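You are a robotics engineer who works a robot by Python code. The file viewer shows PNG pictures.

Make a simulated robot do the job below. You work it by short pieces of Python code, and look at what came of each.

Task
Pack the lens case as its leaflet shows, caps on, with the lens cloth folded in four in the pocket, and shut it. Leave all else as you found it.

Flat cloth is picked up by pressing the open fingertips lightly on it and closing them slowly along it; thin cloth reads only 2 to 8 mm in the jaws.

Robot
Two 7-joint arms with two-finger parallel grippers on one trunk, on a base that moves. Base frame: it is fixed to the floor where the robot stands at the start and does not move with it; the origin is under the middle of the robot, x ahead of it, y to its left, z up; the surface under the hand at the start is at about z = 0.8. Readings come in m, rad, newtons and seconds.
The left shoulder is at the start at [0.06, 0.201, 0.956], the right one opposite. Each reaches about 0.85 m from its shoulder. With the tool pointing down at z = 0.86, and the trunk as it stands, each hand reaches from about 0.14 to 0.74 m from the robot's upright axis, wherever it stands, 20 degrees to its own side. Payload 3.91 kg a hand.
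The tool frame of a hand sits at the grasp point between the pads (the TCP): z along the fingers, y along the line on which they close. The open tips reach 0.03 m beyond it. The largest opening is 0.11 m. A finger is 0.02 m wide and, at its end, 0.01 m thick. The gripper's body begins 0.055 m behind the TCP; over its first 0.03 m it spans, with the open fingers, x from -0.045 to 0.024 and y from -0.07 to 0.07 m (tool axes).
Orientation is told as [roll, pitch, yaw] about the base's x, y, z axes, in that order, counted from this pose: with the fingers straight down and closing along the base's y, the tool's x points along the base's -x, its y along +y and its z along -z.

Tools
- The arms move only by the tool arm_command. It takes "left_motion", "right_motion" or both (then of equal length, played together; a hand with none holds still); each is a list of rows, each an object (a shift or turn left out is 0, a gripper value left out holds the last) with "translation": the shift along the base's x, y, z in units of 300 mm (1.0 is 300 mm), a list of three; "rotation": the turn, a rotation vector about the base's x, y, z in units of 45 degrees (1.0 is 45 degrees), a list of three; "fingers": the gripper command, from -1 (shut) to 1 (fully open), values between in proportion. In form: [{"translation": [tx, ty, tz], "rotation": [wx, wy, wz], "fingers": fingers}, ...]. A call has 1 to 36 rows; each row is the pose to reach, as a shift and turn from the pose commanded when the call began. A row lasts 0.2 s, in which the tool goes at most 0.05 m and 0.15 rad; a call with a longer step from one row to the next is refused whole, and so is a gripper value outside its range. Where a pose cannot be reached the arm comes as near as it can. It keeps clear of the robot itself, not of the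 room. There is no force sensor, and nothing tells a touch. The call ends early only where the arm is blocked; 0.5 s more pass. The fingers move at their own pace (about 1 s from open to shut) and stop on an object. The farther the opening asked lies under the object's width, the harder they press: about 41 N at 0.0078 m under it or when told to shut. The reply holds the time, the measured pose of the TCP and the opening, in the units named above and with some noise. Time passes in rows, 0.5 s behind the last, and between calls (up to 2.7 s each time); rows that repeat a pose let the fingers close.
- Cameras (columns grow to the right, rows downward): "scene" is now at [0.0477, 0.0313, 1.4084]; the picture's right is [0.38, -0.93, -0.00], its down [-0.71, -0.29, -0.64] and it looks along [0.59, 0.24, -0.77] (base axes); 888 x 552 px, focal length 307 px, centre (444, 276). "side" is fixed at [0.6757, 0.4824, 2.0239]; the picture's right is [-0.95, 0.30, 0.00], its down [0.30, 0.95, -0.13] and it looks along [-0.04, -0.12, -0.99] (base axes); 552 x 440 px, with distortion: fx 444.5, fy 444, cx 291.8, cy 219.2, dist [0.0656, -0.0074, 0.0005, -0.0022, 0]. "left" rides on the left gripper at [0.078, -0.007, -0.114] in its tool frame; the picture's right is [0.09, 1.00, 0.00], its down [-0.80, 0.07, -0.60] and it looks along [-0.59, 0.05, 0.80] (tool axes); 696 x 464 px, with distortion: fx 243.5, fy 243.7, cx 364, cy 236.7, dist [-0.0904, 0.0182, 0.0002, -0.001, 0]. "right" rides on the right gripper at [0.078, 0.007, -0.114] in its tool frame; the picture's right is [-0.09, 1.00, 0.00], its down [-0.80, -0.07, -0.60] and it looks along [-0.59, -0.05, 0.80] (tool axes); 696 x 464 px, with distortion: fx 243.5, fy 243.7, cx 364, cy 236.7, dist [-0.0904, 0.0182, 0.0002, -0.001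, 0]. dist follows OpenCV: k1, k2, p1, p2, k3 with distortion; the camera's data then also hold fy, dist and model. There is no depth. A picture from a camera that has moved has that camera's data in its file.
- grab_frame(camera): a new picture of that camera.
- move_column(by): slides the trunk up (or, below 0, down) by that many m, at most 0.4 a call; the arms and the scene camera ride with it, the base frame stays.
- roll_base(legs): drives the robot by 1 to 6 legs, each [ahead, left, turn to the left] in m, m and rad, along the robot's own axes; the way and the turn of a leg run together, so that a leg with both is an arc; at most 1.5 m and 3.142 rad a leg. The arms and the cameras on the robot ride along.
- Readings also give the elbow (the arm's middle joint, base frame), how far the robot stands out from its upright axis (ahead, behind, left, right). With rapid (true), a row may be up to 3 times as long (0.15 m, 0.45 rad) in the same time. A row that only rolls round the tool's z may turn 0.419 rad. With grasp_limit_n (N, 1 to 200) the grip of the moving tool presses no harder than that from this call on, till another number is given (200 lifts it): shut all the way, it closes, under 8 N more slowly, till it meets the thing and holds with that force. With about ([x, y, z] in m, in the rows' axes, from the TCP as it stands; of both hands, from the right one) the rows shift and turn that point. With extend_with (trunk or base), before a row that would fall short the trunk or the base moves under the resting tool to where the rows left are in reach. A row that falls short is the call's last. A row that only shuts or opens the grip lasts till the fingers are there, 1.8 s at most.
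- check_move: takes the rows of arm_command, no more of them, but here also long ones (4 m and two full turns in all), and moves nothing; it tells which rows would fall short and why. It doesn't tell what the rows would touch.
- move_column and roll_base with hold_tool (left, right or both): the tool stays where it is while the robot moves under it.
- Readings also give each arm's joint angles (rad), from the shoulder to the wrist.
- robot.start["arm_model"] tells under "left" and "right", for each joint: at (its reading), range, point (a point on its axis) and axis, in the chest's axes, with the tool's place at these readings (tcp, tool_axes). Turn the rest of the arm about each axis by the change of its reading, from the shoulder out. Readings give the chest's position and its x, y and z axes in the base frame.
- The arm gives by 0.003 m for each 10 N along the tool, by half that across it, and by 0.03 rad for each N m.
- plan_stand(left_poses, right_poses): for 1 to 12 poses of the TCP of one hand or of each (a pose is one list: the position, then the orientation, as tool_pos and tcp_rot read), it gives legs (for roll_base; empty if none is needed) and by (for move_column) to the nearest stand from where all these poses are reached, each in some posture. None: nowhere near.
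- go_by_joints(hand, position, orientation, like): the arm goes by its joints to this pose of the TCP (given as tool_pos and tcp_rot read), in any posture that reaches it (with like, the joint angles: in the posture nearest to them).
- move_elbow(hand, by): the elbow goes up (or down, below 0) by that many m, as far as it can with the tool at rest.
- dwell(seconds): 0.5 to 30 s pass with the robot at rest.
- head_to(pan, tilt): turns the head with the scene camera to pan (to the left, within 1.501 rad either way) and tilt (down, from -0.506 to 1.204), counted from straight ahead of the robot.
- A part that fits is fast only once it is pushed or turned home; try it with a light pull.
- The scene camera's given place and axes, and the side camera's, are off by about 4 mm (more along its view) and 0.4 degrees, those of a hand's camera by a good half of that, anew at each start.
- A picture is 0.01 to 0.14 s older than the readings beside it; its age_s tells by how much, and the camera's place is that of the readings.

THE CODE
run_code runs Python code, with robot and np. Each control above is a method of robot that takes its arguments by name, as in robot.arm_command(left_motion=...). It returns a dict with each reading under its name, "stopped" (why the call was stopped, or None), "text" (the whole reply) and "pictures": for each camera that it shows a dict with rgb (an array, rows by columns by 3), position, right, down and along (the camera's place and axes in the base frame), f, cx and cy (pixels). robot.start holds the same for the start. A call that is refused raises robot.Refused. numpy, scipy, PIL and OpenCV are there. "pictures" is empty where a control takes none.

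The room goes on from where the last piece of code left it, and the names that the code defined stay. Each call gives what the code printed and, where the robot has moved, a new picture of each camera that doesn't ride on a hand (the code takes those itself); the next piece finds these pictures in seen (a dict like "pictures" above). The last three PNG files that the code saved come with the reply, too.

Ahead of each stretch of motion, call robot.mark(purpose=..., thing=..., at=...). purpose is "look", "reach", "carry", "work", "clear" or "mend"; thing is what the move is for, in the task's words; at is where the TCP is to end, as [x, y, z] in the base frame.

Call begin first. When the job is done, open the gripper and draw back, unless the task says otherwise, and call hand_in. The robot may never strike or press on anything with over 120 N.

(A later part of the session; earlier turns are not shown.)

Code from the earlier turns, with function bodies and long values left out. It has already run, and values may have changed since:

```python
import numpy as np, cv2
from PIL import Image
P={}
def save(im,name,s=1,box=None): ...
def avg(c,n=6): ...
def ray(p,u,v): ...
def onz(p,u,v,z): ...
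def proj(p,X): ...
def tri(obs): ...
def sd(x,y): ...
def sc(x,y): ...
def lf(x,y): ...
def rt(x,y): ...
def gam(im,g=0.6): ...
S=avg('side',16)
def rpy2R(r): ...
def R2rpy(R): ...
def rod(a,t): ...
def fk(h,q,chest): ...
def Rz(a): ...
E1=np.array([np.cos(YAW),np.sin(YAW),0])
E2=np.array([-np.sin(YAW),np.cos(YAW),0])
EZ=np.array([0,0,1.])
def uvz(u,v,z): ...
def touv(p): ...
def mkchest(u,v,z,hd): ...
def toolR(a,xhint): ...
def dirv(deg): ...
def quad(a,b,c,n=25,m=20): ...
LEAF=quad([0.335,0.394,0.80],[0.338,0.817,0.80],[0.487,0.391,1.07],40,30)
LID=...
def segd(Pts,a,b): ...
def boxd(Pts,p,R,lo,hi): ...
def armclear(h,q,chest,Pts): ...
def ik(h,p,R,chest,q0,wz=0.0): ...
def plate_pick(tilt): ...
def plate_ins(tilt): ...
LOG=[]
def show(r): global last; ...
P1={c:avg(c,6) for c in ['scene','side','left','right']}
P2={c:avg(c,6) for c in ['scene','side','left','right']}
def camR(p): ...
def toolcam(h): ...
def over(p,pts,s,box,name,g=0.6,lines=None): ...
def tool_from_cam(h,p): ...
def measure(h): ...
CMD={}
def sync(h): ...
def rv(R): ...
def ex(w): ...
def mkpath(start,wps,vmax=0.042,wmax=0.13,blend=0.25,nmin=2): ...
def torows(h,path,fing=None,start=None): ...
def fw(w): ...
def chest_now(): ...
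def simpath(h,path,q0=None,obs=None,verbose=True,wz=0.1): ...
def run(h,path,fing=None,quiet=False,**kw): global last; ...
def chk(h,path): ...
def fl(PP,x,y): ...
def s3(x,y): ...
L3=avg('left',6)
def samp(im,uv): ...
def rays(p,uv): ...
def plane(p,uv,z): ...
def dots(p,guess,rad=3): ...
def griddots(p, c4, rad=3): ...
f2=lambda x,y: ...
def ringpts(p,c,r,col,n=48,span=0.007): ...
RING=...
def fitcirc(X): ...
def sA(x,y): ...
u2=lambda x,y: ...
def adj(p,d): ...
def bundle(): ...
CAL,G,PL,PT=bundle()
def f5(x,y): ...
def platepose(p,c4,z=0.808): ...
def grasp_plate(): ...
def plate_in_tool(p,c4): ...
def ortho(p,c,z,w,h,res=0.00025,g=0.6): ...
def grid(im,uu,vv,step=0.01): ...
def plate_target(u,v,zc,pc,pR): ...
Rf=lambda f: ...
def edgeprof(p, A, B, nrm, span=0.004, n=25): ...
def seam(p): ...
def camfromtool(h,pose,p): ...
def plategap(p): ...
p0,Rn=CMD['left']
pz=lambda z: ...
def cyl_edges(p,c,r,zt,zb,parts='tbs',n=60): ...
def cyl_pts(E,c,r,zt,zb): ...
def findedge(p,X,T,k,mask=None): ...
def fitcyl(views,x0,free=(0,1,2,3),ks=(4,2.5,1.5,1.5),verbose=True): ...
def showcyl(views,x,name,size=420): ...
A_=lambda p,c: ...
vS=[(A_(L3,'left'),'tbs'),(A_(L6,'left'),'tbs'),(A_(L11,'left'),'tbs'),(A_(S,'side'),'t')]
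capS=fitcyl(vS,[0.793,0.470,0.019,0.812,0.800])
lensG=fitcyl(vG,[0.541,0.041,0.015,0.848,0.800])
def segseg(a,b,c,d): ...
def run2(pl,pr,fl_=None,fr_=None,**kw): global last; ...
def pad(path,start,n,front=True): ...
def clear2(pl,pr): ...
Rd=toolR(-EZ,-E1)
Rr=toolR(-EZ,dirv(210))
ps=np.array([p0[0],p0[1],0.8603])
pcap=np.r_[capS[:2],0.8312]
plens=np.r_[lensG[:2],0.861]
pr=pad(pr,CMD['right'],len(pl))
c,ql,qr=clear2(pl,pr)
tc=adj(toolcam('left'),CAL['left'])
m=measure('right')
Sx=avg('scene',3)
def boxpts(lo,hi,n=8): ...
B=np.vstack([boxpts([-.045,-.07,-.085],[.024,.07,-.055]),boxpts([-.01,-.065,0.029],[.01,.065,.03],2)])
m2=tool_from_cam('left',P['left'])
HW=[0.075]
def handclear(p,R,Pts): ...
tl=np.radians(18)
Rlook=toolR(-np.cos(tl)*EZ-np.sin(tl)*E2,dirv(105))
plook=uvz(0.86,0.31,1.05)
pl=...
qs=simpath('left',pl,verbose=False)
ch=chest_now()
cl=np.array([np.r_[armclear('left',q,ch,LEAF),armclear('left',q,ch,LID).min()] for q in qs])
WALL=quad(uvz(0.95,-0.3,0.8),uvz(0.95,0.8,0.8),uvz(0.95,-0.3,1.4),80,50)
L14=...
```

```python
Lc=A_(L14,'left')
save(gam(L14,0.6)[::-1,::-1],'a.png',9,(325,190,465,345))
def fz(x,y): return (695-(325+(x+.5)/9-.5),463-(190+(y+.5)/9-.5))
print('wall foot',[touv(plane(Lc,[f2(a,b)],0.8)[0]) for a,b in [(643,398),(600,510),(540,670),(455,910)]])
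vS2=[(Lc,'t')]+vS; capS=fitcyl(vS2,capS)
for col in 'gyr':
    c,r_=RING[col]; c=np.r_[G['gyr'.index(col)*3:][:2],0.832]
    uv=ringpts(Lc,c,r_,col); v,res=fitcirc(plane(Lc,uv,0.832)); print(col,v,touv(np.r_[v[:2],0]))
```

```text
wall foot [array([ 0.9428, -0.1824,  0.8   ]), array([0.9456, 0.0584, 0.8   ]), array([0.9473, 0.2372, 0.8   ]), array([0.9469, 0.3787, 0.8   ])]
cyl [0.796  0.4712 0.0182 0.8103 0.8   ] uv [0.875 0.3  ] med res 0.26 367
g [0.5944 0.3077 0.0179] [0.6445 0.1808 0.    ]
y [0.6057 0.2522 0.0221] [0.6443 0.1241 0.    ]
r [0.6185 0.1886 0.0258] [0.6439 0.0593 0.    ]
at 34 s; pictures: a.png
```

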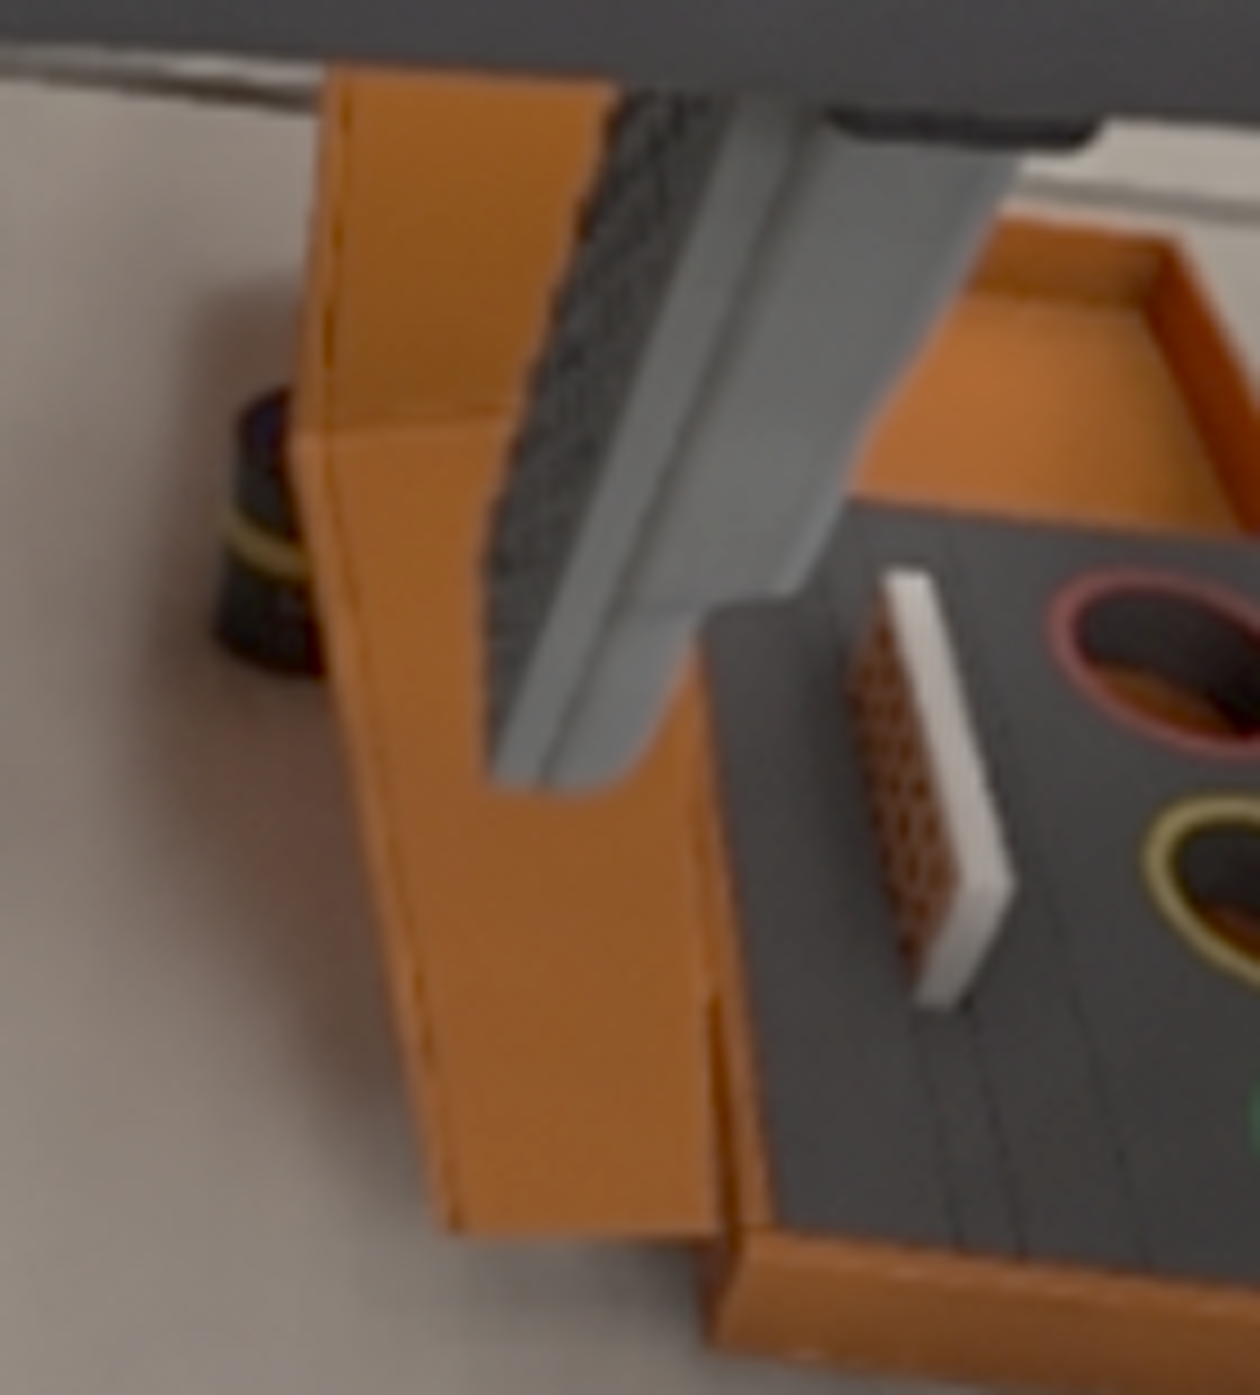

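```python
def onv(p,uv,v):
    o,d=ray(p,*uv); return touv(o+d*(v-o@E2)/(d@E2))
print('near',touv(plane(Lc,[fz(305,678)],0.8)[0]),'left',touv(plane(Lc,[fz(212,620)],0.8)[0]))
def maskY(uv):
    x=(695-uv[:,0]-325+.5)*9; y=(463-uv[:,1]-190+.5)*9
    return x<275+np.maximum(0,y-430)*0.17
lensY=fitcyl([(Lc,'tbs',maskY)],list(uvz(0.832,0.05,0)[:2])+[0.0187,0.852,0.8],free=(0,1,3)); showcyl([(Lc,'tbs')],lensY,'a.png')
for v in (0.213,):
  for nm,q in {'lid top outer':(293,432),'lid bot outer':(440,1232),'lid bot inner':(718,1237),'base top back':(742,1228),'base bot back':(705,1345)}.items(): print(nm,onv(Lc,fz(*q),v))
print('base front',onv(Lc,f2(1039,679),0.213),onv(Lc,f2(1019,704),0.213))
Sc=A_(S,'side')
sb=lambda x,y:(Sc,140+(x+.5)/8-.5,90+(y+.5)/8-.5)
R2_=A_(P2['right'],'right'); L2_=A_(P2['left'],'left'); R1_=A_(P1['right'],'right')
for nm,o in {'rim TL':[sb(905,1190),fl(R2_,252,515),fl(L2_,1073,421),fl(R1_,43,408)],'outer TL':[sb(780,1268),fl(R2_,271,483),fl(L2_,1048,396),(Lc,)+fz(293,432)],
 'rim TR':[sb(362,218),fl(R2_,624,460)],'outer TR':[sb(245,298),fl(R2_,620,434)],'tabL':[sb(620,812),fl(L2_,1199,403),fl(R1_,170,362)],'tabR':[sb(525,635),fl(L2_,1265,399),fl(R1_,224,351)],
 'base NR':[sb(993,108),fl(R2_,662,733)],'base FR':[sb(593,318),fl(R2_,640,581)],'base NL':[fl(R2_,305,786),fl(Lc,1039,679)]}.items():
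    X,e=tri(o); print(nm,touv(X),e)
save(gam(P2['left'],0.6)[::-1,::-1],'b.png',7,(480,185,696,290))
save(gam(P1['right'],0.6)[::-1,::-1],'c.png',8,(10,160,170,270))
```

```text
near [0.826  0.0649 0.8   ] left [0.8477 0.0502 0.8   ]
cyl [0.8022 0.2143 0.0187 0.852  0.8   ] uv [0.829  0.0471] med res 0.16 45
lid top outer [0.8418 0.213  0.9785]
lid bot outer [0.8003 0.213  0.8246]
lid bot inner [0.7584 0.213  0.8333]
base top back [0.7554 0.213  0.8364]
base bot back [0.7533 0.213  0.8029]
base front [0.5967 0.213  0.8365] [0.594  0.213  0.8027]
rim TL [0.802  0.2146 0.985 ] [array([-0.8,  0.9]), array([0.5, 0. ]), array([-1.7,  0. ]), array([-0.5, -1.1])]
outer TL [0.8424 0.2142 0.9762] [array([ 0. , -0.3]), array([0.4, 0.1]), array([-1.3,  0.5]), array([ 0.8, -2.4])]
rim TR [ 0.801  -0.1241  0.9862] [array([-0.2, -0.2]), array([ 0.3, -0.3])]
outer TR [ 0.8441 -0.1251  0.9713] [array([-0.1, -0.1]), array([ 0.1, -0.1])]
tabL [0.8209 0.0765 0.9944] [array([-0.8,  0.6]), array([-1.8,  1.1]), array([-0.1, -1.8])]
tabR [0.8196 0.0145 0.9977] [array([-1.2, -0.4]), array([ 0.2, -0.5]), array([ 1. , -0.5])]
base NR [ 0.5956 -0.1226  0.8256] [array([0.5, 0. ]), array([-0.3,  0.7])]
base FR [ 0.7534 -0.126   0.8186] [array([0.5, 0.2]), array([-0.4,  0.5])]
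base NL [0.5969 0.2116 0.8352] [array([ 0.6, -0.7]), array([1.1, 0.4])]
at 34 s; pictures: a.png, b.png, c.png
```

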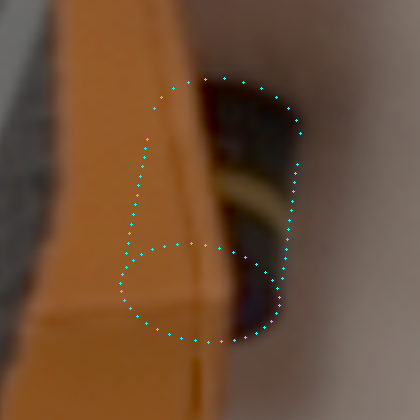

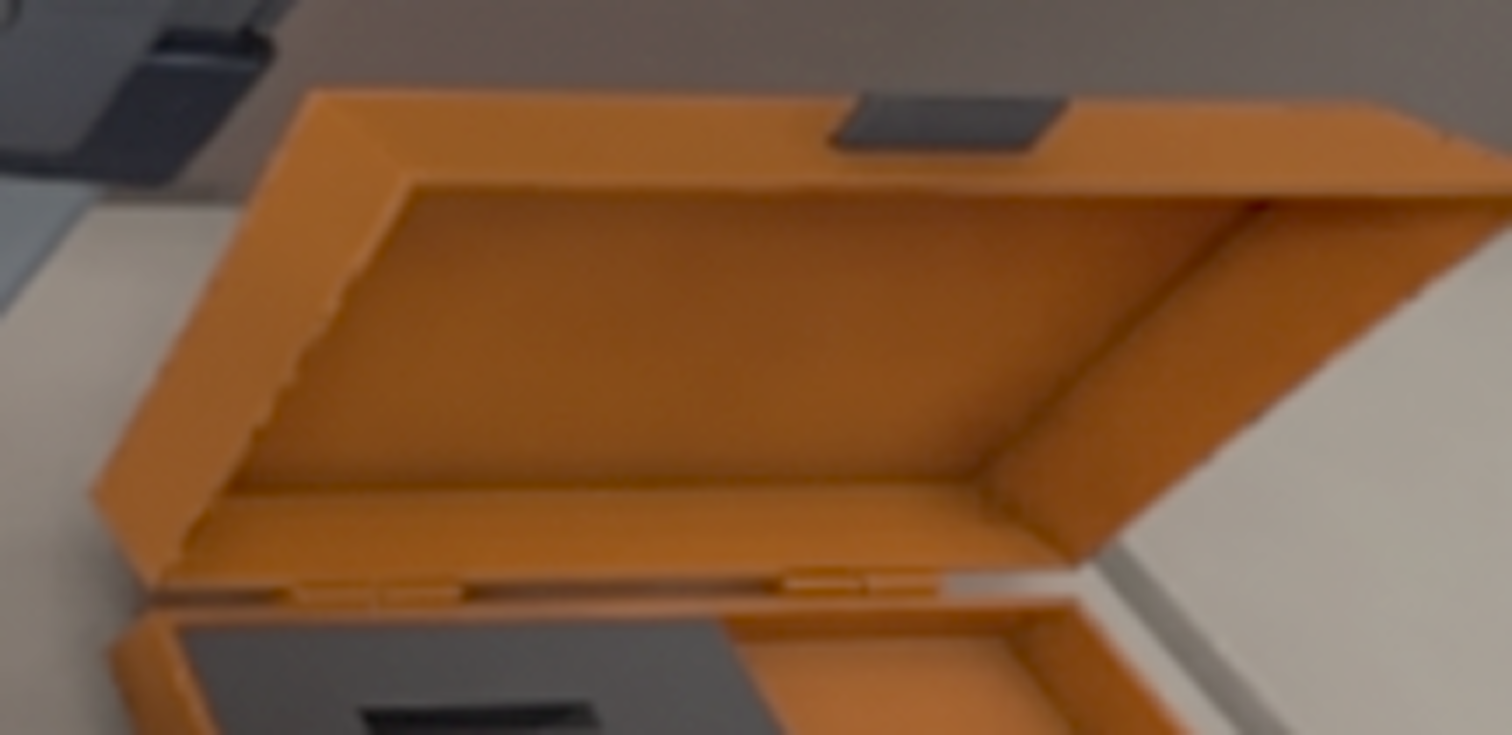

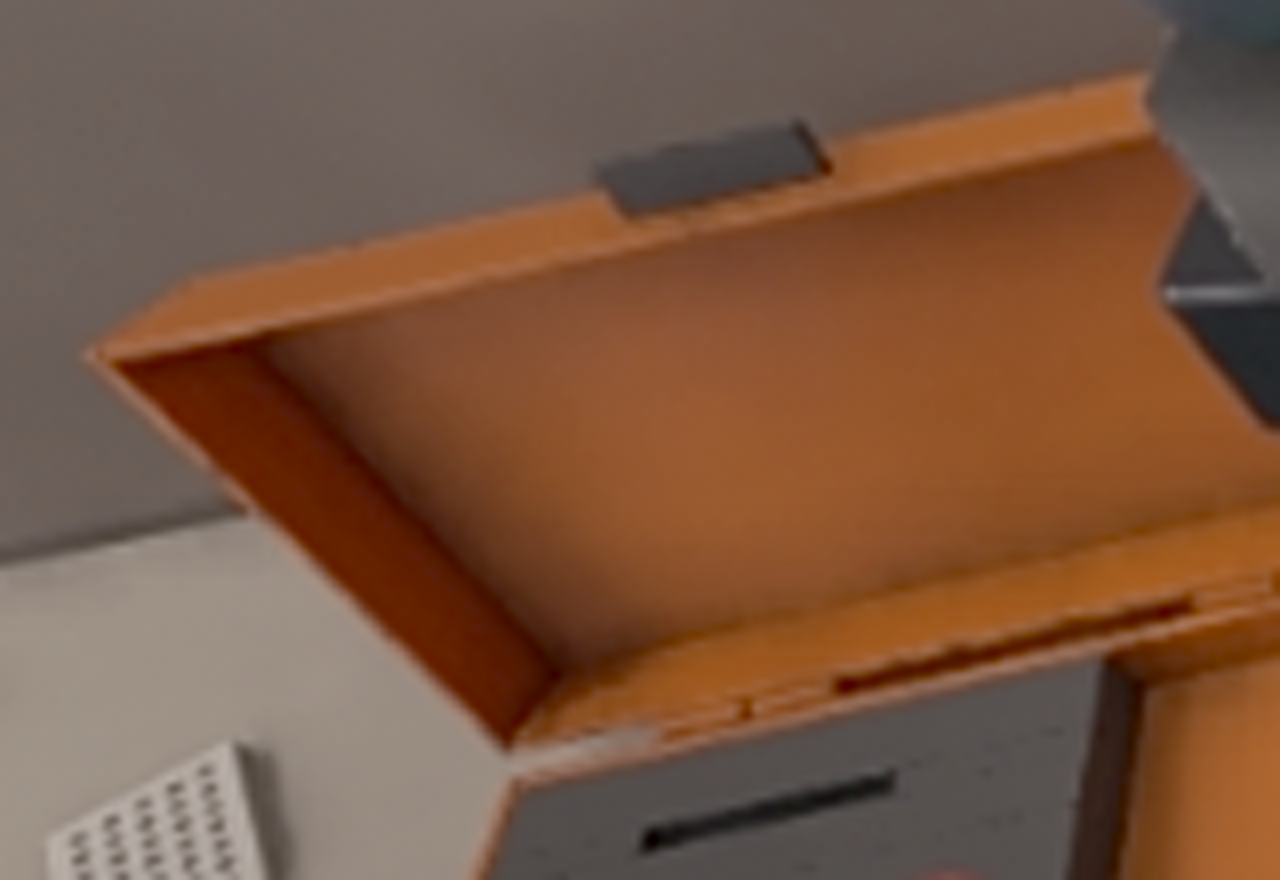

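```python
def lidpts(deg):
    a=np.radians(deg); H=np.array([0.7575,0.833]); d=np.array([-np.cos(a),np.sin(a)]); n=np.array([np.sin(a),np.cos(a)])
    Q=lambda s,t,v:uvz((H+d*s+n*t)[0],v,(H+d*s+n*t)[1])
    return np.vstack([quad(Q(0,.043,-.126),Q(0,.043,.214),Q(.16,.043,-.126),35,17),quad(Q(.16,0,-.126),Q(.16,0,.214),Q(.16,.043,-.126),35,5),quad(Q(0,0,-.126),Q(0,0,.214),Q(0,.043,-.126),35,5),
      quad(Q(0,0,.214),Q(.16,0,.214),Q(0,.043,.214),17,5),quad(Q(0,0,-.126),Q(.16,0,-.126),Q(0,.043,-.126),17,5),quad(Q(.16,.018,.014),Q(.16,.018,.078),Q(.18,.018,.014),7,3)])
LID=lidpts(105)
WALL=quad(uvz(0.947,-0.3,0.8),uvz(0.947,0.8,0.8),uvz(0.947,-0.3,1.4),110,60)
HW[0]=0.047
Rc=toolR(-EZ,dirv(161.7)); pcap=np.r_[capS[:2],0.8315]
pl=mkpath(CMD['left'],[(uvz(0.866,0.308,0.96),Rc),(pcap+[0,0,0.045],Rc)])
pr=mkpath(CMD['right'],[(plens+[0.01,-0.01,0.15],Rr),(plens+[0,0,0.045],Rr)])
n=max(len(pl),len(pr)); pl=pad(pl,CMD['left'],n,False); pr=pad(pr,CMD['right'],n,False)
c,ql,qr=clear2(pl,pr); w_=min(armclear('left',q,chest_now(),WALL).min() for q in ql); print(n,np.round(c.min(0),3),w_,ql[-1],qr[-1])
if c.min()>0.018 and w_>0.015:
    robot.mark(purpose='reach',thing='green lens',at=list(plens))
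    r=run2(pl,pr,None,fw(0.058))
    L15=avg('left',6); R15=avg('right',6)
    Image.fromarray(np.hstack([over(L15,None,3,(220,40,500,290),None),over(R15,None,3,(220,40,500,290),None)])).save('a.png')
```

```text
12 [0.087 0.112 0.193 0.035 0.298 0.2   0.403] 0.017198510033625804 [-0.0947  1.3049 -0.1383  0.8343 -0.2511  1.0382 -0.2481] [-0.1263  0.6363 -0.3679  2.2163 -0.4684  0.2904 -0.1269]
t 36.8 stopped None
left w 0.0618 q [-0.079, 1.293, -0.089, 0.848, -0.307, 1.038, -0.222] 
  cmd [0.796  0.4712 0.8765] meas-cmd [-1.6  0.3  1. ] read-cmd [ 0.3 -0.3  0.4] rot [ 0.005 -0.001 -0.001]
right w 0.0575 q [-0.119, 0.63, -0.353, 2.218, -0.492, 0.297, -0.103] 
  cmd [0.5413 0.0398 0.906 ] meas-cmd [ 1.5  1.2 -1.9] read-cmd [0.2 1.  0.8] rot [ 0.    -0.     0.001]
at 37 s; pictures: scene, side, a.png
```

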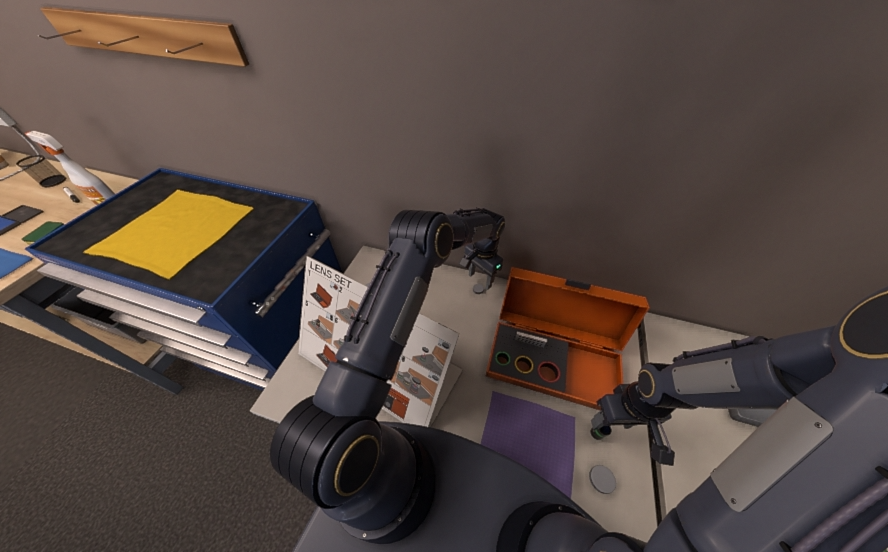

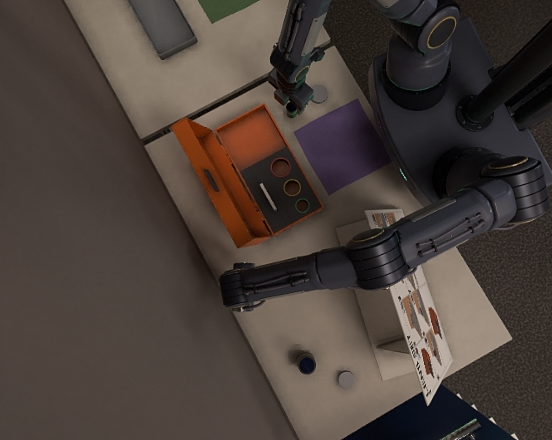

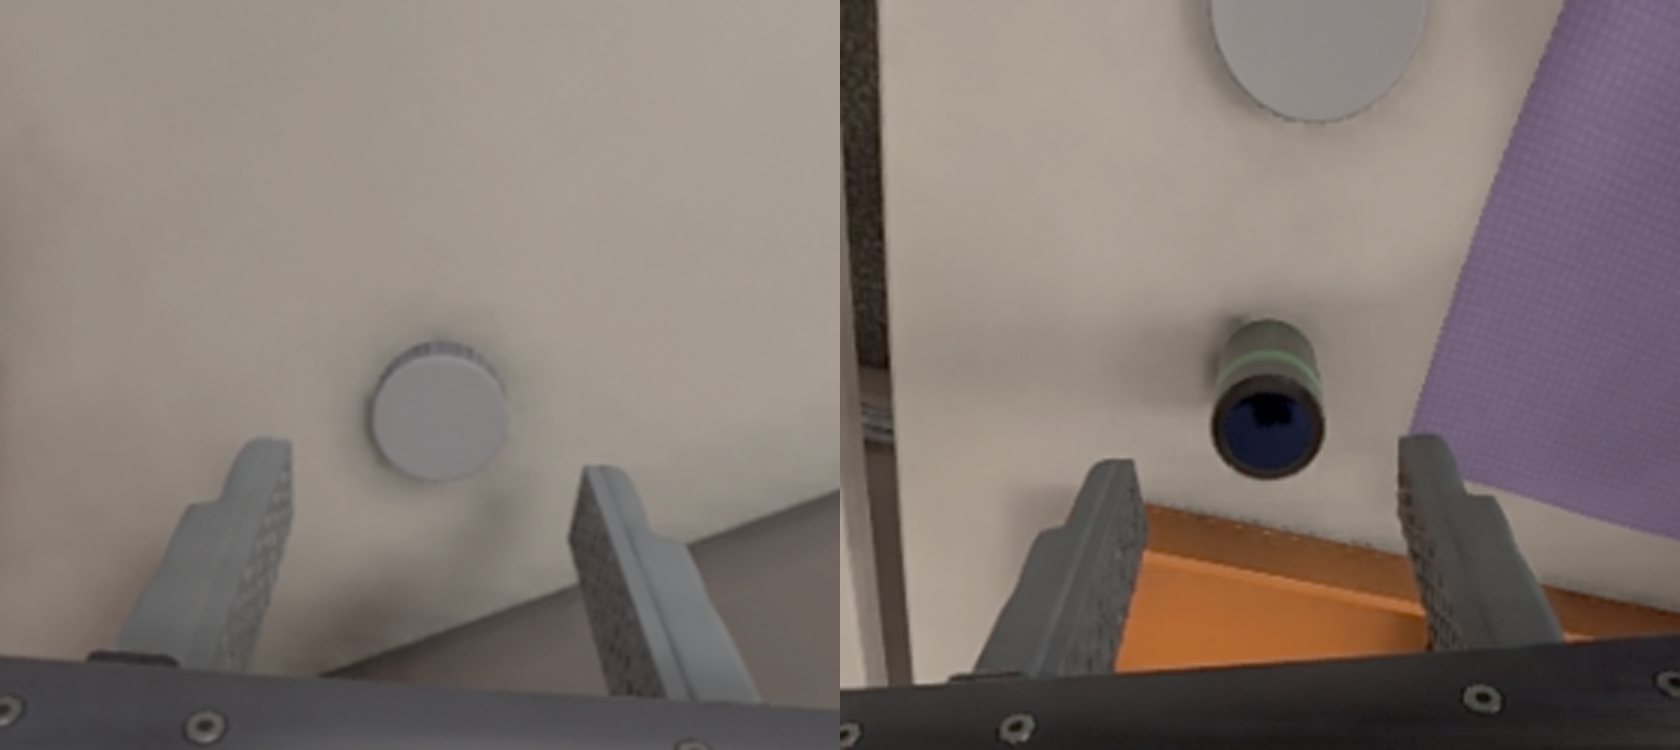

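```python
RR=np.array([l['right_tool_pos']+l['right_tcp_rot'] for l in LOG[1:-1]]); print(len(RR),RR.mean(0),RR.std(0))
R0r=np.array([[-0.9933,-0.1153,-0.001],[-0.1153,0.9933,-0.0001],[0.001,0,-1.]])
OFF={'left':(np.array([0.0002,-0.0004,0.0005]),np.zeros(3)),'right':(RR.mean(0)[:3]-[0.6321,-0.0006,1.2288],rv(rpy2R(RR.mean(0)[3:])@R0r.T))}
print(OFF)
def true(h,pose=None):
    p,R=pose or CMD[h]; return p+OFF[h][0],ex(OFF[h][1])@R
def tocmd(h,p,R): return p-OFF[h][0],ex(-OFF[h][1])@R
def cam(h,p,pose=None): return camfromtool(h,true(h,pose),p)
cL=cam('left',L15); cR=cam('right',R15)
x1=fitcyl([(cL,'tbs')],capS); x2=fitcyl([(cR,'tbs')],lensG)
capL=fitcyl([(cR,'t'),(A_(P['right'],'right'),'tbs'),(A_(L3,'left'),'tbs'),(A_(L14,'left'),'tbs')],[0.451,0.012,0.026,0.811,0.8])
Image.fromarray(np.hstack([showcyl([(cL,'tbs')],x1,None),showcyl([(cR,'tbs')],x2,None),showcyl([(A_(P['right'],'right'),'tbs')],capL,None)])).save('a.png')
```

```text
15 [ 0.6334 -0.0007  1.2293  0.0001  0.002   0.117 ] [0.0004 0.0008 0.0008 0.0005 0.     0.    ]
{'left': (array([ 0.0002, -0.0004,  0.0005]), array([0., 0., 0.])), 'right': (array([ 0.0013, -0.0001,  0.0005]), array([0.    , 0.001 , 0.0014]))}
cyl [0.7958 0.4721 0.0176 0.8107 0.8   ] uv [0.875  0.3009] med res 0.16 83
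cyl [0.5421 0.0389 0.0146 0.8477 0.8   ] uv [ 0.5388 -0.0718] med res 0.09 102
cyl [0.4511 0.0107 0.0264 0.8095 0.8   ] uv [ 0.4439 -0.081 ] med res 0.24 293
at 37 s; pictures: a.png
```

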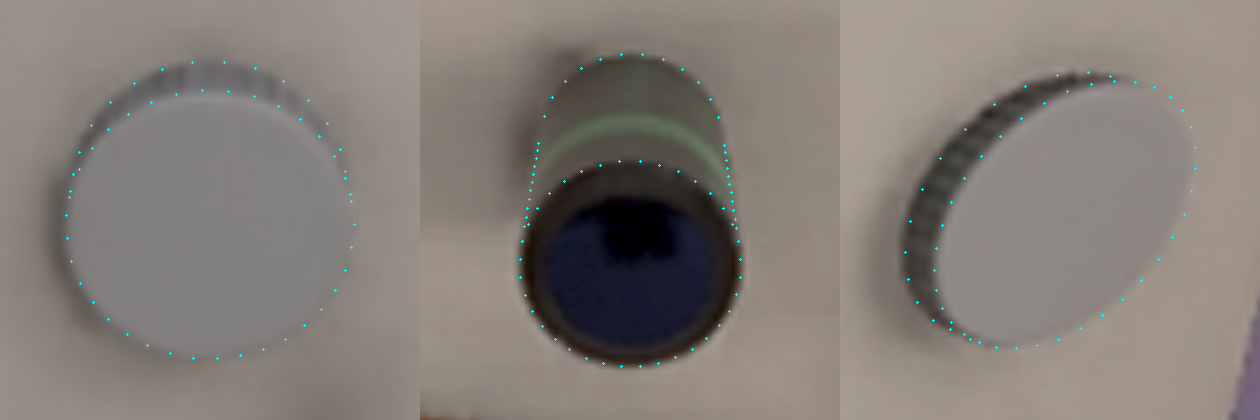

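```python
gL=tocmd('left',np.r_[x1[:2],0.8315],Rc); gR=tocmd('right',np.r_[x2[:2],0.8615],Rr)
pl=mkpath(CMD['left'],[gL],vmax=0.02); pr=mkpath(CMD['right'],[gR],vmax=0.02)
n=max(len(pl),len(pr)); pl=pad(pl,CMD['left'],n,False); pr=pad(pr,CMD['right'],n,False)
r=run2(pl,pr)
L16=avg('left',3); R16=avg('right',3)
y1=fitcyl([(cam('left',L16),'tbs')],x1,free=(0,1)); y2=fitcyl([(cam('right',R16),'tbs')],x2,free=(0,1))
Image.fromarray(np.hstack([over(L16,None,4,(270,130,460,270),None),over(R16,None,4,(270,130,460,270),None)])).save('a.png')
```

```text
t 38.1 stopped None
left w 0.0618 q [-0.049, 1.386, -0.093, 0.805, -0.311, 0.984, -0.229] 
  cmd [0.7956 0.4725 0.831 ] meas-cmd [-2.4  0.7  0.8] read-cmd [-0.8 -0.5  0.6] rot [ 0.002  0.002 -0.001]
right w 0.0575 q [-0.093, 0.787, -0.384, 2.194, -0.506, 0.152, -0.086] 
  cmd [0.5408 0.039  0.861 ] meas-cmd [-0.3  1.2  1.4] read-cmd [ 0.1 -0.4  2.4] rot [0.002 0.002 0.003]
cyl [0.7965 0.4716 0.0176 0.8107 0.8   ] uv [0.8755 0.3003] med res 0.12 84
cyl [0.5418 0.0394 0.0146 0.8477 0.8   ] uv [ 0.5386 -0.0713] med res 0.36 102
at 38 s; pictures: scene, side, a.png
```

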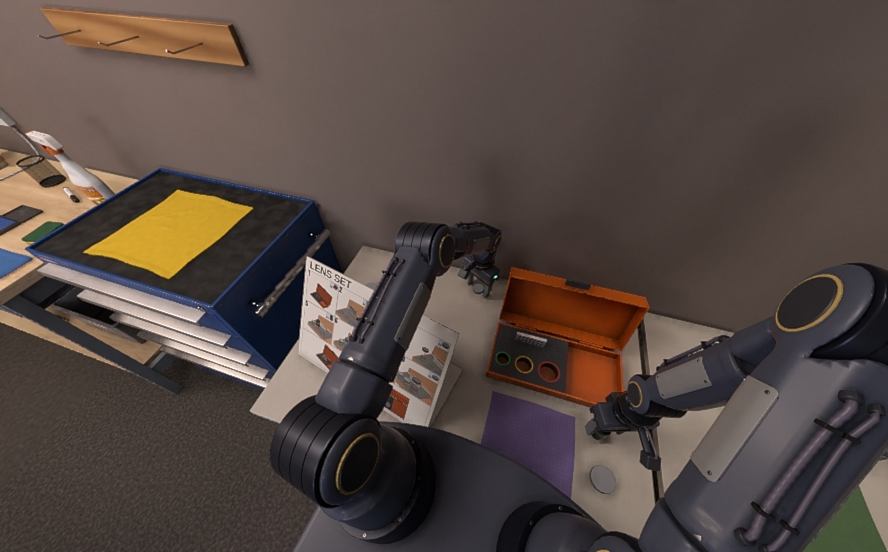

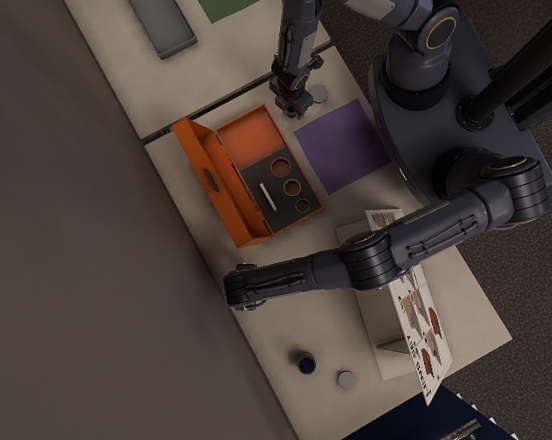

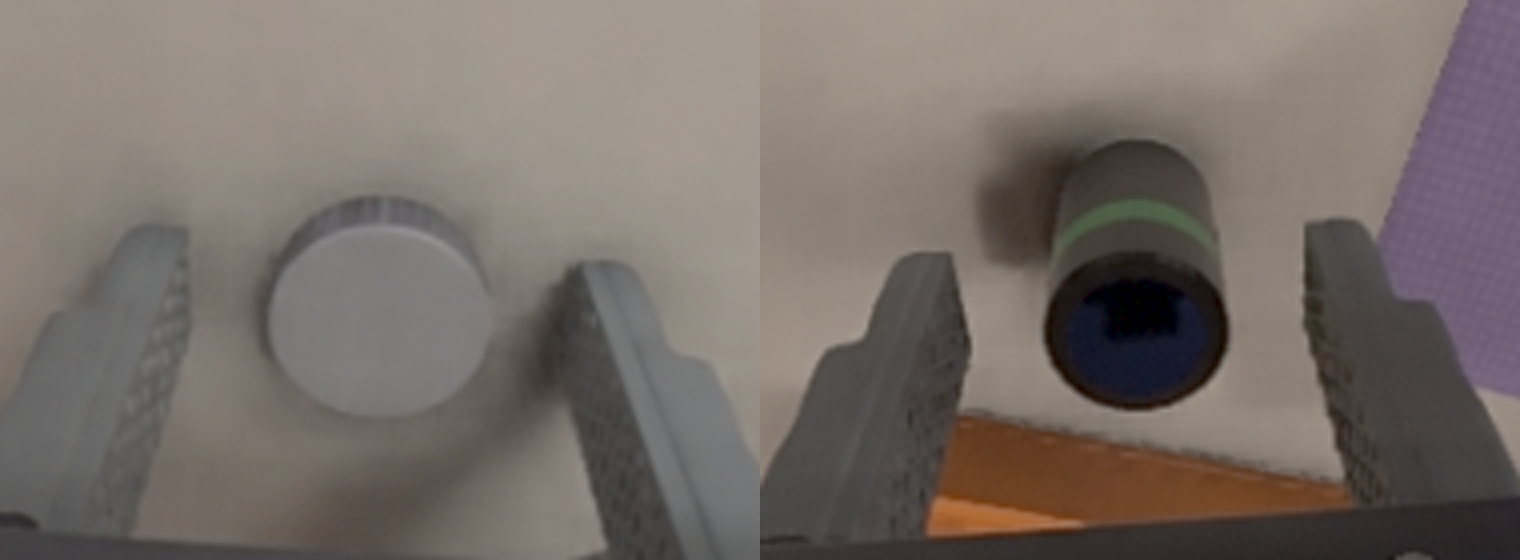

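```python
r=run2([CMD['left']],[CMD['right']],-1,-1,grasp_limit_n=35)
L17=avg('left',4); R17=avg('right',4)
capS_h=fitcyl([(cam('left',L17),'tbs')],y1,free=(0,1,2,3)); lensG_h=fitcyl([(cam('right',R17),'tbs')],y2,free=(0,1,2,3))
HOLE={c:np.r_[G[i*3:i*3+2],0.832] for i,c in enumerate('gyr')}
pR0,RR0=CMD['right']; pL0,RL0=CMD['left']
tR=pR0+np.r_[HOLE['g'][:2]-lensG_h[:2],0.032+0.011]
pr=mkpath(CMD['right'],[(pR0+[0,0,0.075],None),(tR+[0,0,0.035],None),(tR,None)])
pl=mkpath(CMD['left'],[(pL0+[0,0,0.06]+0.005*E2,None),(uvz(0.80,0.36,0.925),None)],vmax=0.025)
n=max(len(pl),len(pr)); pl=pad(pl,CMD['left'],n,False); pr=pad(pr,CMD['right'],n,False)
c,ql,qr=clear2(pl,pr); print(n,np.round(c.min(0),3),ql[-1],qr[-1])
if c.min()>0.018 and 0.033<r['left_width']<0.038 and 0.026<r['right_width']<0.031:
    robot.mark(purpose='carry',thing='green lens',at=list(tR))
    r=run2(pl,pr)
    R18=avg('right',6); L18=avg('left',4)
    Image.fromarray(np.hstack([over(R18,None,5,(270,110,460,270),None),over(L18,None,5,(310,110,420,270),None)])).save('a.png')
```

```text
t 39.9 stopped None
left w 0.035 q [-0.049, 1.386, -0.091, 0.801, -0.309, 0.99, -0.232] 
  cmd [0.7956 0.4725 0.831 ] meas-cmd [-2.9  1.   1.7] read-cmd [-1. -1.  1.] rot [-0.001  0.003 -0.001]
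right w 0.0285 q [-0.103, 0.791, -0.391, 2.196, -0.506, 0.15, -0.082] 
  cmd [0.5408 0.039  0.861 ] meas-cmd [ 0.5 -0.1  0.6] read-cmd [-0.3 -0.3  2.5] rot [-0.005  0.     0.004]
cyl [0.7965 0.4715 0.0175 0.8108 0.8   ] uv [0.8756 0.3002] med res 0.15 84
cyl [0.5426 0.0389 0.0145 0.8466 0.8   ] uv [ 0.5392 -0.072 ] med res 0.14 102
11 [0.068 0.093 0.12  0.039 0.083 0.099 0.226] [-0.0733  0.9621 -0.1542  1.3442 -0.2973  0.8564 -0.2543] [-0.6209  1.0327 -0.1926  1.7038 -0.2516  0.5997  0.323 ]
t 43.2 stopped None
left w 0.035 q [-0.056, 0.956, -0.117, 1.347, -0.332, 0.866, -0.23] 
  cmd [0.7104 0.5148 0.925 ] meas-cmd [-0.5 -0.4  0.3] read-cmd [-0.6 -1.1  0.5] rot [-0.001  0.005 -0.003]
right w 0.0285 q [-0.613, 1.021, -0.182, 1.707, -0.265, 0.606, 0.33] 
  cmd [0.5934 0.3087 0.904 ] meas-cmd [0.3 0.6 1.3] read-cmd [1.3 0.6 2.7] rot [0.    0.    0.002]
at 43 s; pictures: scene, side, a.png
```

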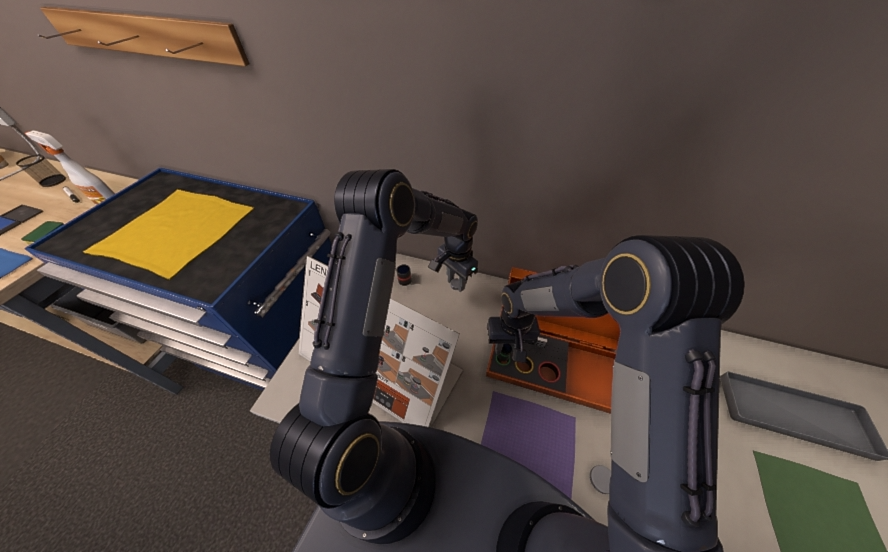

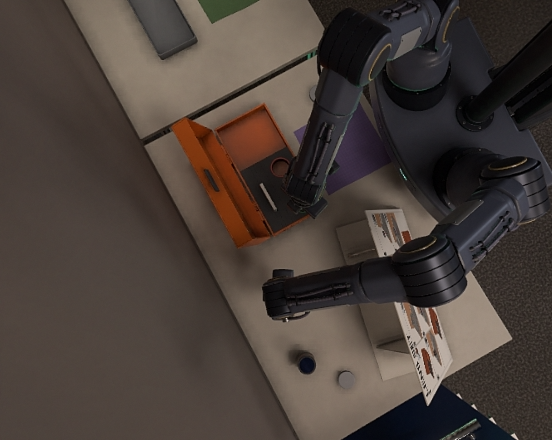

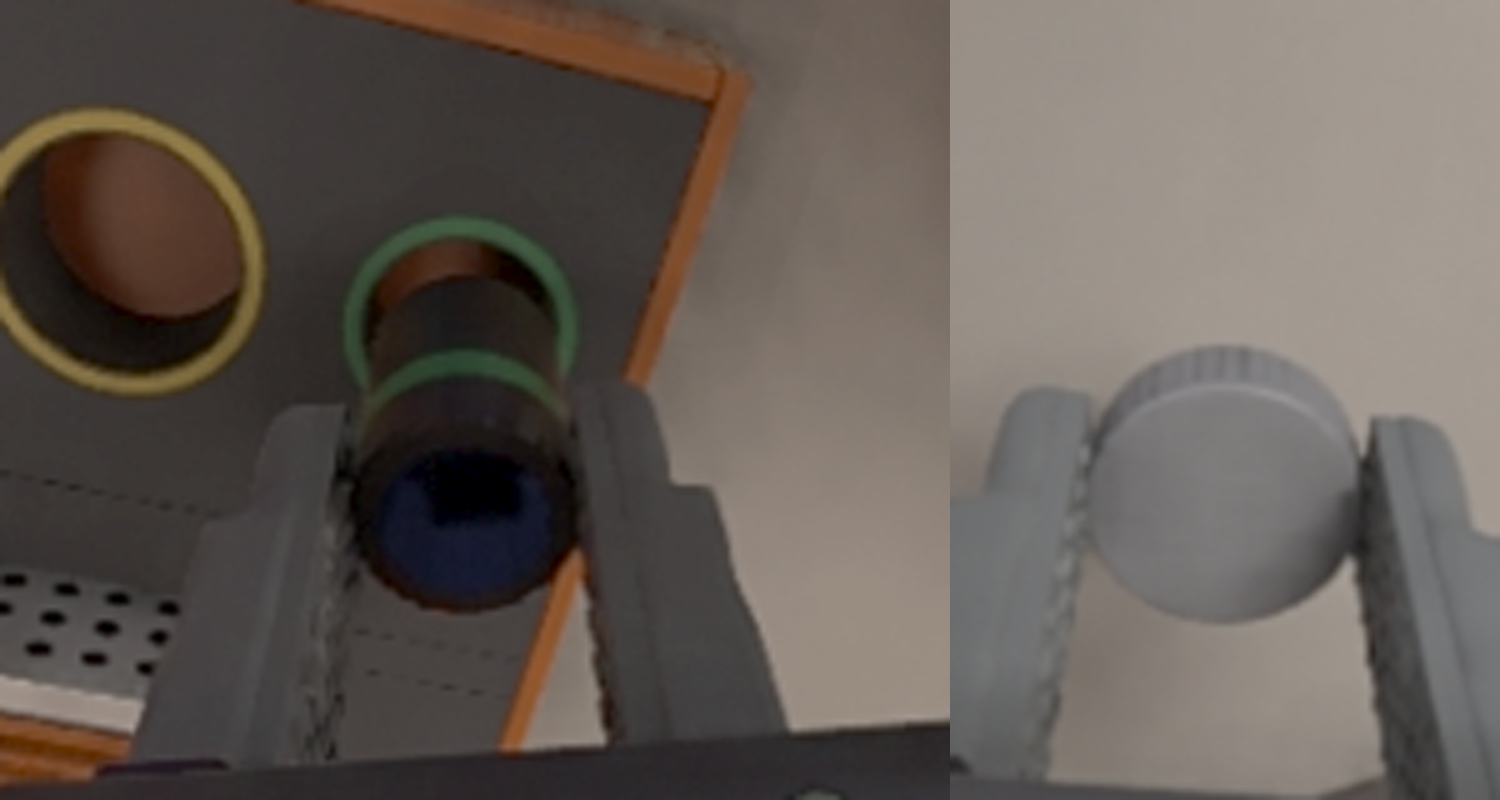

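```python
def ringfit(c_,col,z=0.832,mask=None,c0=None):
    c=np.r_[(HOLE[col] if c0 is None else c0)[:2],z]; r_={'g':0.018,'y':0.0222,'r':0.026}[col]
    for it in range(2):
        uv=ringpts(c_,c,r_,col,n=90,span=0.005)
        X=plane(c_,uv,z); k=np.abs(np.linalg.norm(X[:,:2]-c[:2],axis=1)-r_)<0.0025
        if mask is not None: k&=mask(uv)
        v,res=fitcirc(X[k]); c[:2]=v[:2]
    print(col,z,v,'vs hole mm',np.round(1000*(v[:2]-HOLE[col][:2]),1),k.sum(),'%.5f'%np.median(res)); return v
cR=cam('right',R18)
for z in (0.8305,0.832):
    vy=ringfit(cR,'y',z); vr=ringfit(cR,'r',z); vg=ringfit(cR,'g',z,lambda uv:uv[:,1]<179); print(np.linalg.norm(vg[:2]-vr[:2]),np.linalg.norm(vy[:2]-vr[:2]))
d=CMD['right'][0]-pR0
xh=lensG_h+np.r_[d[:2],0,d[2],d[2]]
xx=fitcyl([(cR,'fbs')],xh,free=(0,1),ks=(1.5,1.5)); print(xh)
showcyl([(cR,'tbs')],xx,'a.png',600)
```

```text
y 0.8305 [0.6068 0.2528 0.0218] vs hole mm [0.3 0.1] 90 0.00002
r 0.8305 [0.6196 0.1902 0.0257] vs hole mm [-0.1  1.1] 90 0.00002
g 0.8305 [0.5956 0.3077 0.0179] vs hole mm [ 0.4 -0.8] 49 0.00002
0.1199331659265095 0.06389888316763885
y 0.832 [0.6062 0.253  0.0216] vs hole mm [-0.4  0.2] 90 0.00002
r 0.832 [0.6189 0.1909 0.0255] vs hole mm [-0.9  1.8] 90 0.00002
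g 0.832 [0.595  0.3074 0.0177] vs hole mm [-0.2 -1.1] 49 0.00002
0.1189874640904862 0.06339330088866293
cyl [0.5952 0.3085 0.0145 0.8896 0.843 ] uv [0.6454 0.1814] med res 0.19 72
[0.5952 0.3085 0.0145 0.8896 0.843 ]
at 43 s; pictures: a.png
```

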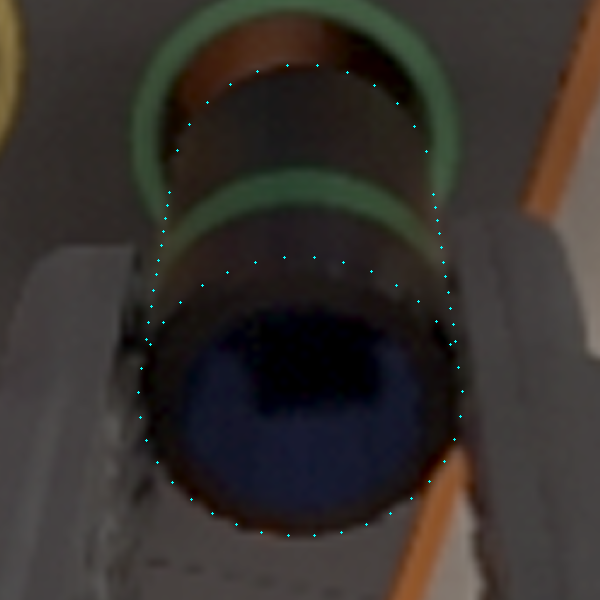

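```python
def lag(h):
    m=measure(h); return 0.5*(m[0]+np.array(last[h+'_tool_pos']))-true(h)[0]
p0,Rn=CMD['right']; d1=np.array([0.0001,-0.0008,0])
robot.mark(purpose='work',thing='green lens',at=list(p0+d1-[0,0,0.039]))
r=run('right',[(p0+d1-[0,0,dz],Rn) for dz in (0.005,0.011,0.016,0.020)])
print(lag('right'))
if lag('right')[2]<0.0035:
    r=run('right',[(p0+d1-[0,0,dz],Rn) for dz in (0.027,0.034,0.039,0.043,0.045)])
    print(lag('right'))
R19=avg('right',6); over(R19,None,6,(230,130,460,280),'a.png')
```

```text
t 44.4 stopped None w 0.0285 q [-0.602, 1.072, -0.187, 1.702, -0.271, 0.559, 0.333] chest z 1.1444
  cmd [0.5935 0.3079 0.884 ] meas-cmd mm [ 0.5 -0.4 -0.1] read-cmd [0.9 0.1 0.9] rot [ 0.001 -0.001  0.001] leaf [0.275 0.08  0.091]
[-0.0007 -0.     -0.0001]
t 45.5 stopped None w 0.0287 q [-0.593, 1.117, -0.19, 1.686, -0.272, 0.527, 0.335] chest z 1.1469
  cmd [0.5935 0.3079 0.859 ] meas-cmd mm [0.4 2.1 9.1] read-cmd [0.5 0.6 9.2] rot [-0.    -0.001  0.001] leaf [0.266 0.078 0.09 ]
[-0.0009  0.0015  0.0087]
at 46 s; pictures: scene, side, a.png
```

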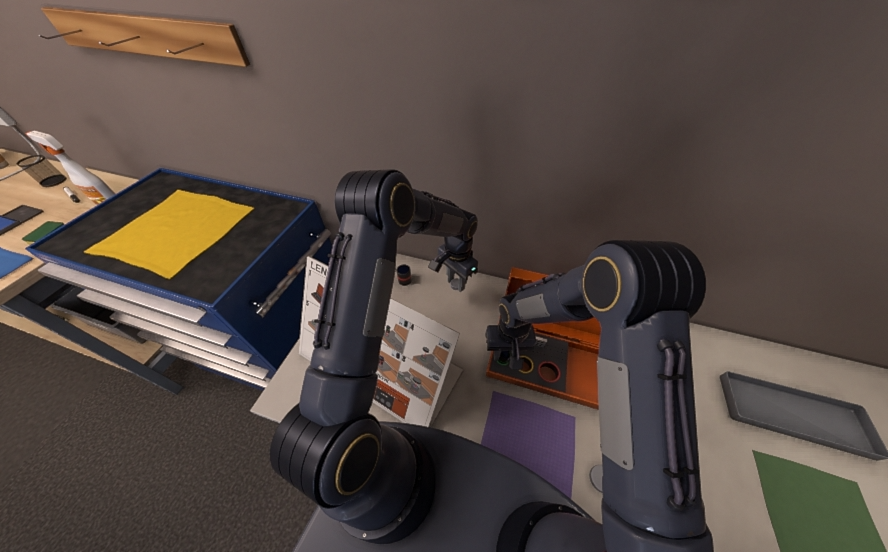

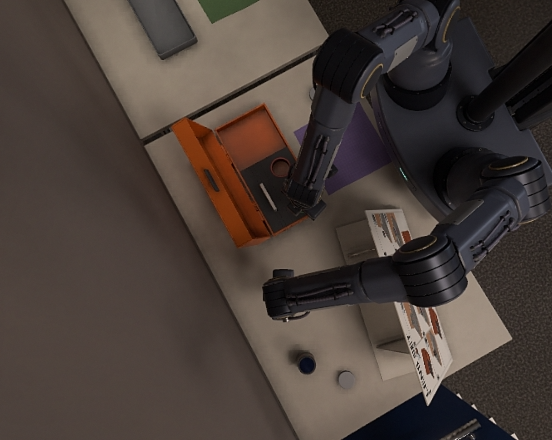

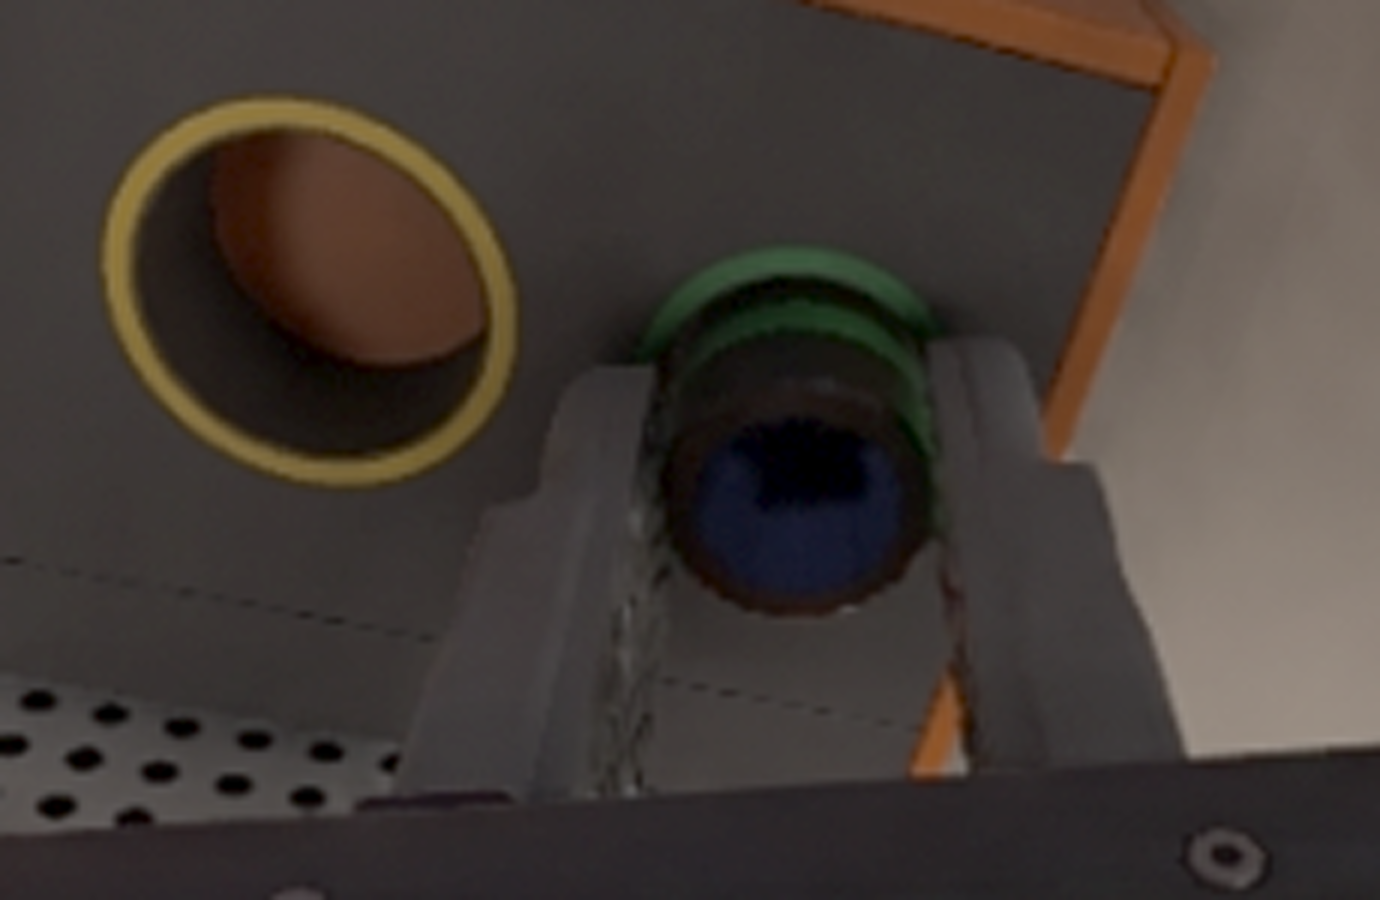

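```python
p0,Rn=CMD['right']
r=run('right',[(p0+[0,0,0.006],Rn),(p0+[0,0,0.0102],Rn)]); print(lag('right'))
R20=avg('right',6)
def rise(h,pa,pb,pose):
    out=[]
    for p in (pa,pb):
        c_=cam(h,p,pose); out.append(np.r_[ringfit(c_,'y'),ringfit(c_,'r')])
    return out
o=rise('right',R19,R20,CMD['right'])
print('scale',np.linalg.norm(o[1][:2]-o[1][3:5])/np.linalg.norm(o[0][:2]-o[0][3:5]))
Image.fromarray(np.hstack([over(R19,None,7,(320,150,410,250),None),over(R20,None,7,(320,150,410,250),None)])).save('a.png')
```

```text
t 46.3 stopped None w 0.0287 q [-0.595, 1.108, -0.19, 1.693, -0.272, 0.527, 0.335] chest z 1.1448
  cmd [0.5935 0.3079 0.8692] meas-cmd mm [-0.7  0.8  1.5] read-cmd [-0.4  1.1  1. ] rot [0.002 0.001 0.002] leaf [0.267 0.081 0.093]
[-0.0019  0.0011  0.0008]
y 0.832 [0.6072 0.2525 0.0219] vs hole mm [ 0.6 -0.2] 90 0.00002
r 0.832 [0.62   0.1898 0.0257] vs hole mm [0.2 0.8] 90 0.00003
y 0.832 [0.6071 0.2528 0.0217] vs hole mm [0.6 0.1] 90 0.00003
r 0.832 [0.6199 0.1904 0.0256] vs hole mm [0.1 1.4] 90 0.00002
scale 0.9946081273421602
at 46 s; pictures: scene, side, a.png
```

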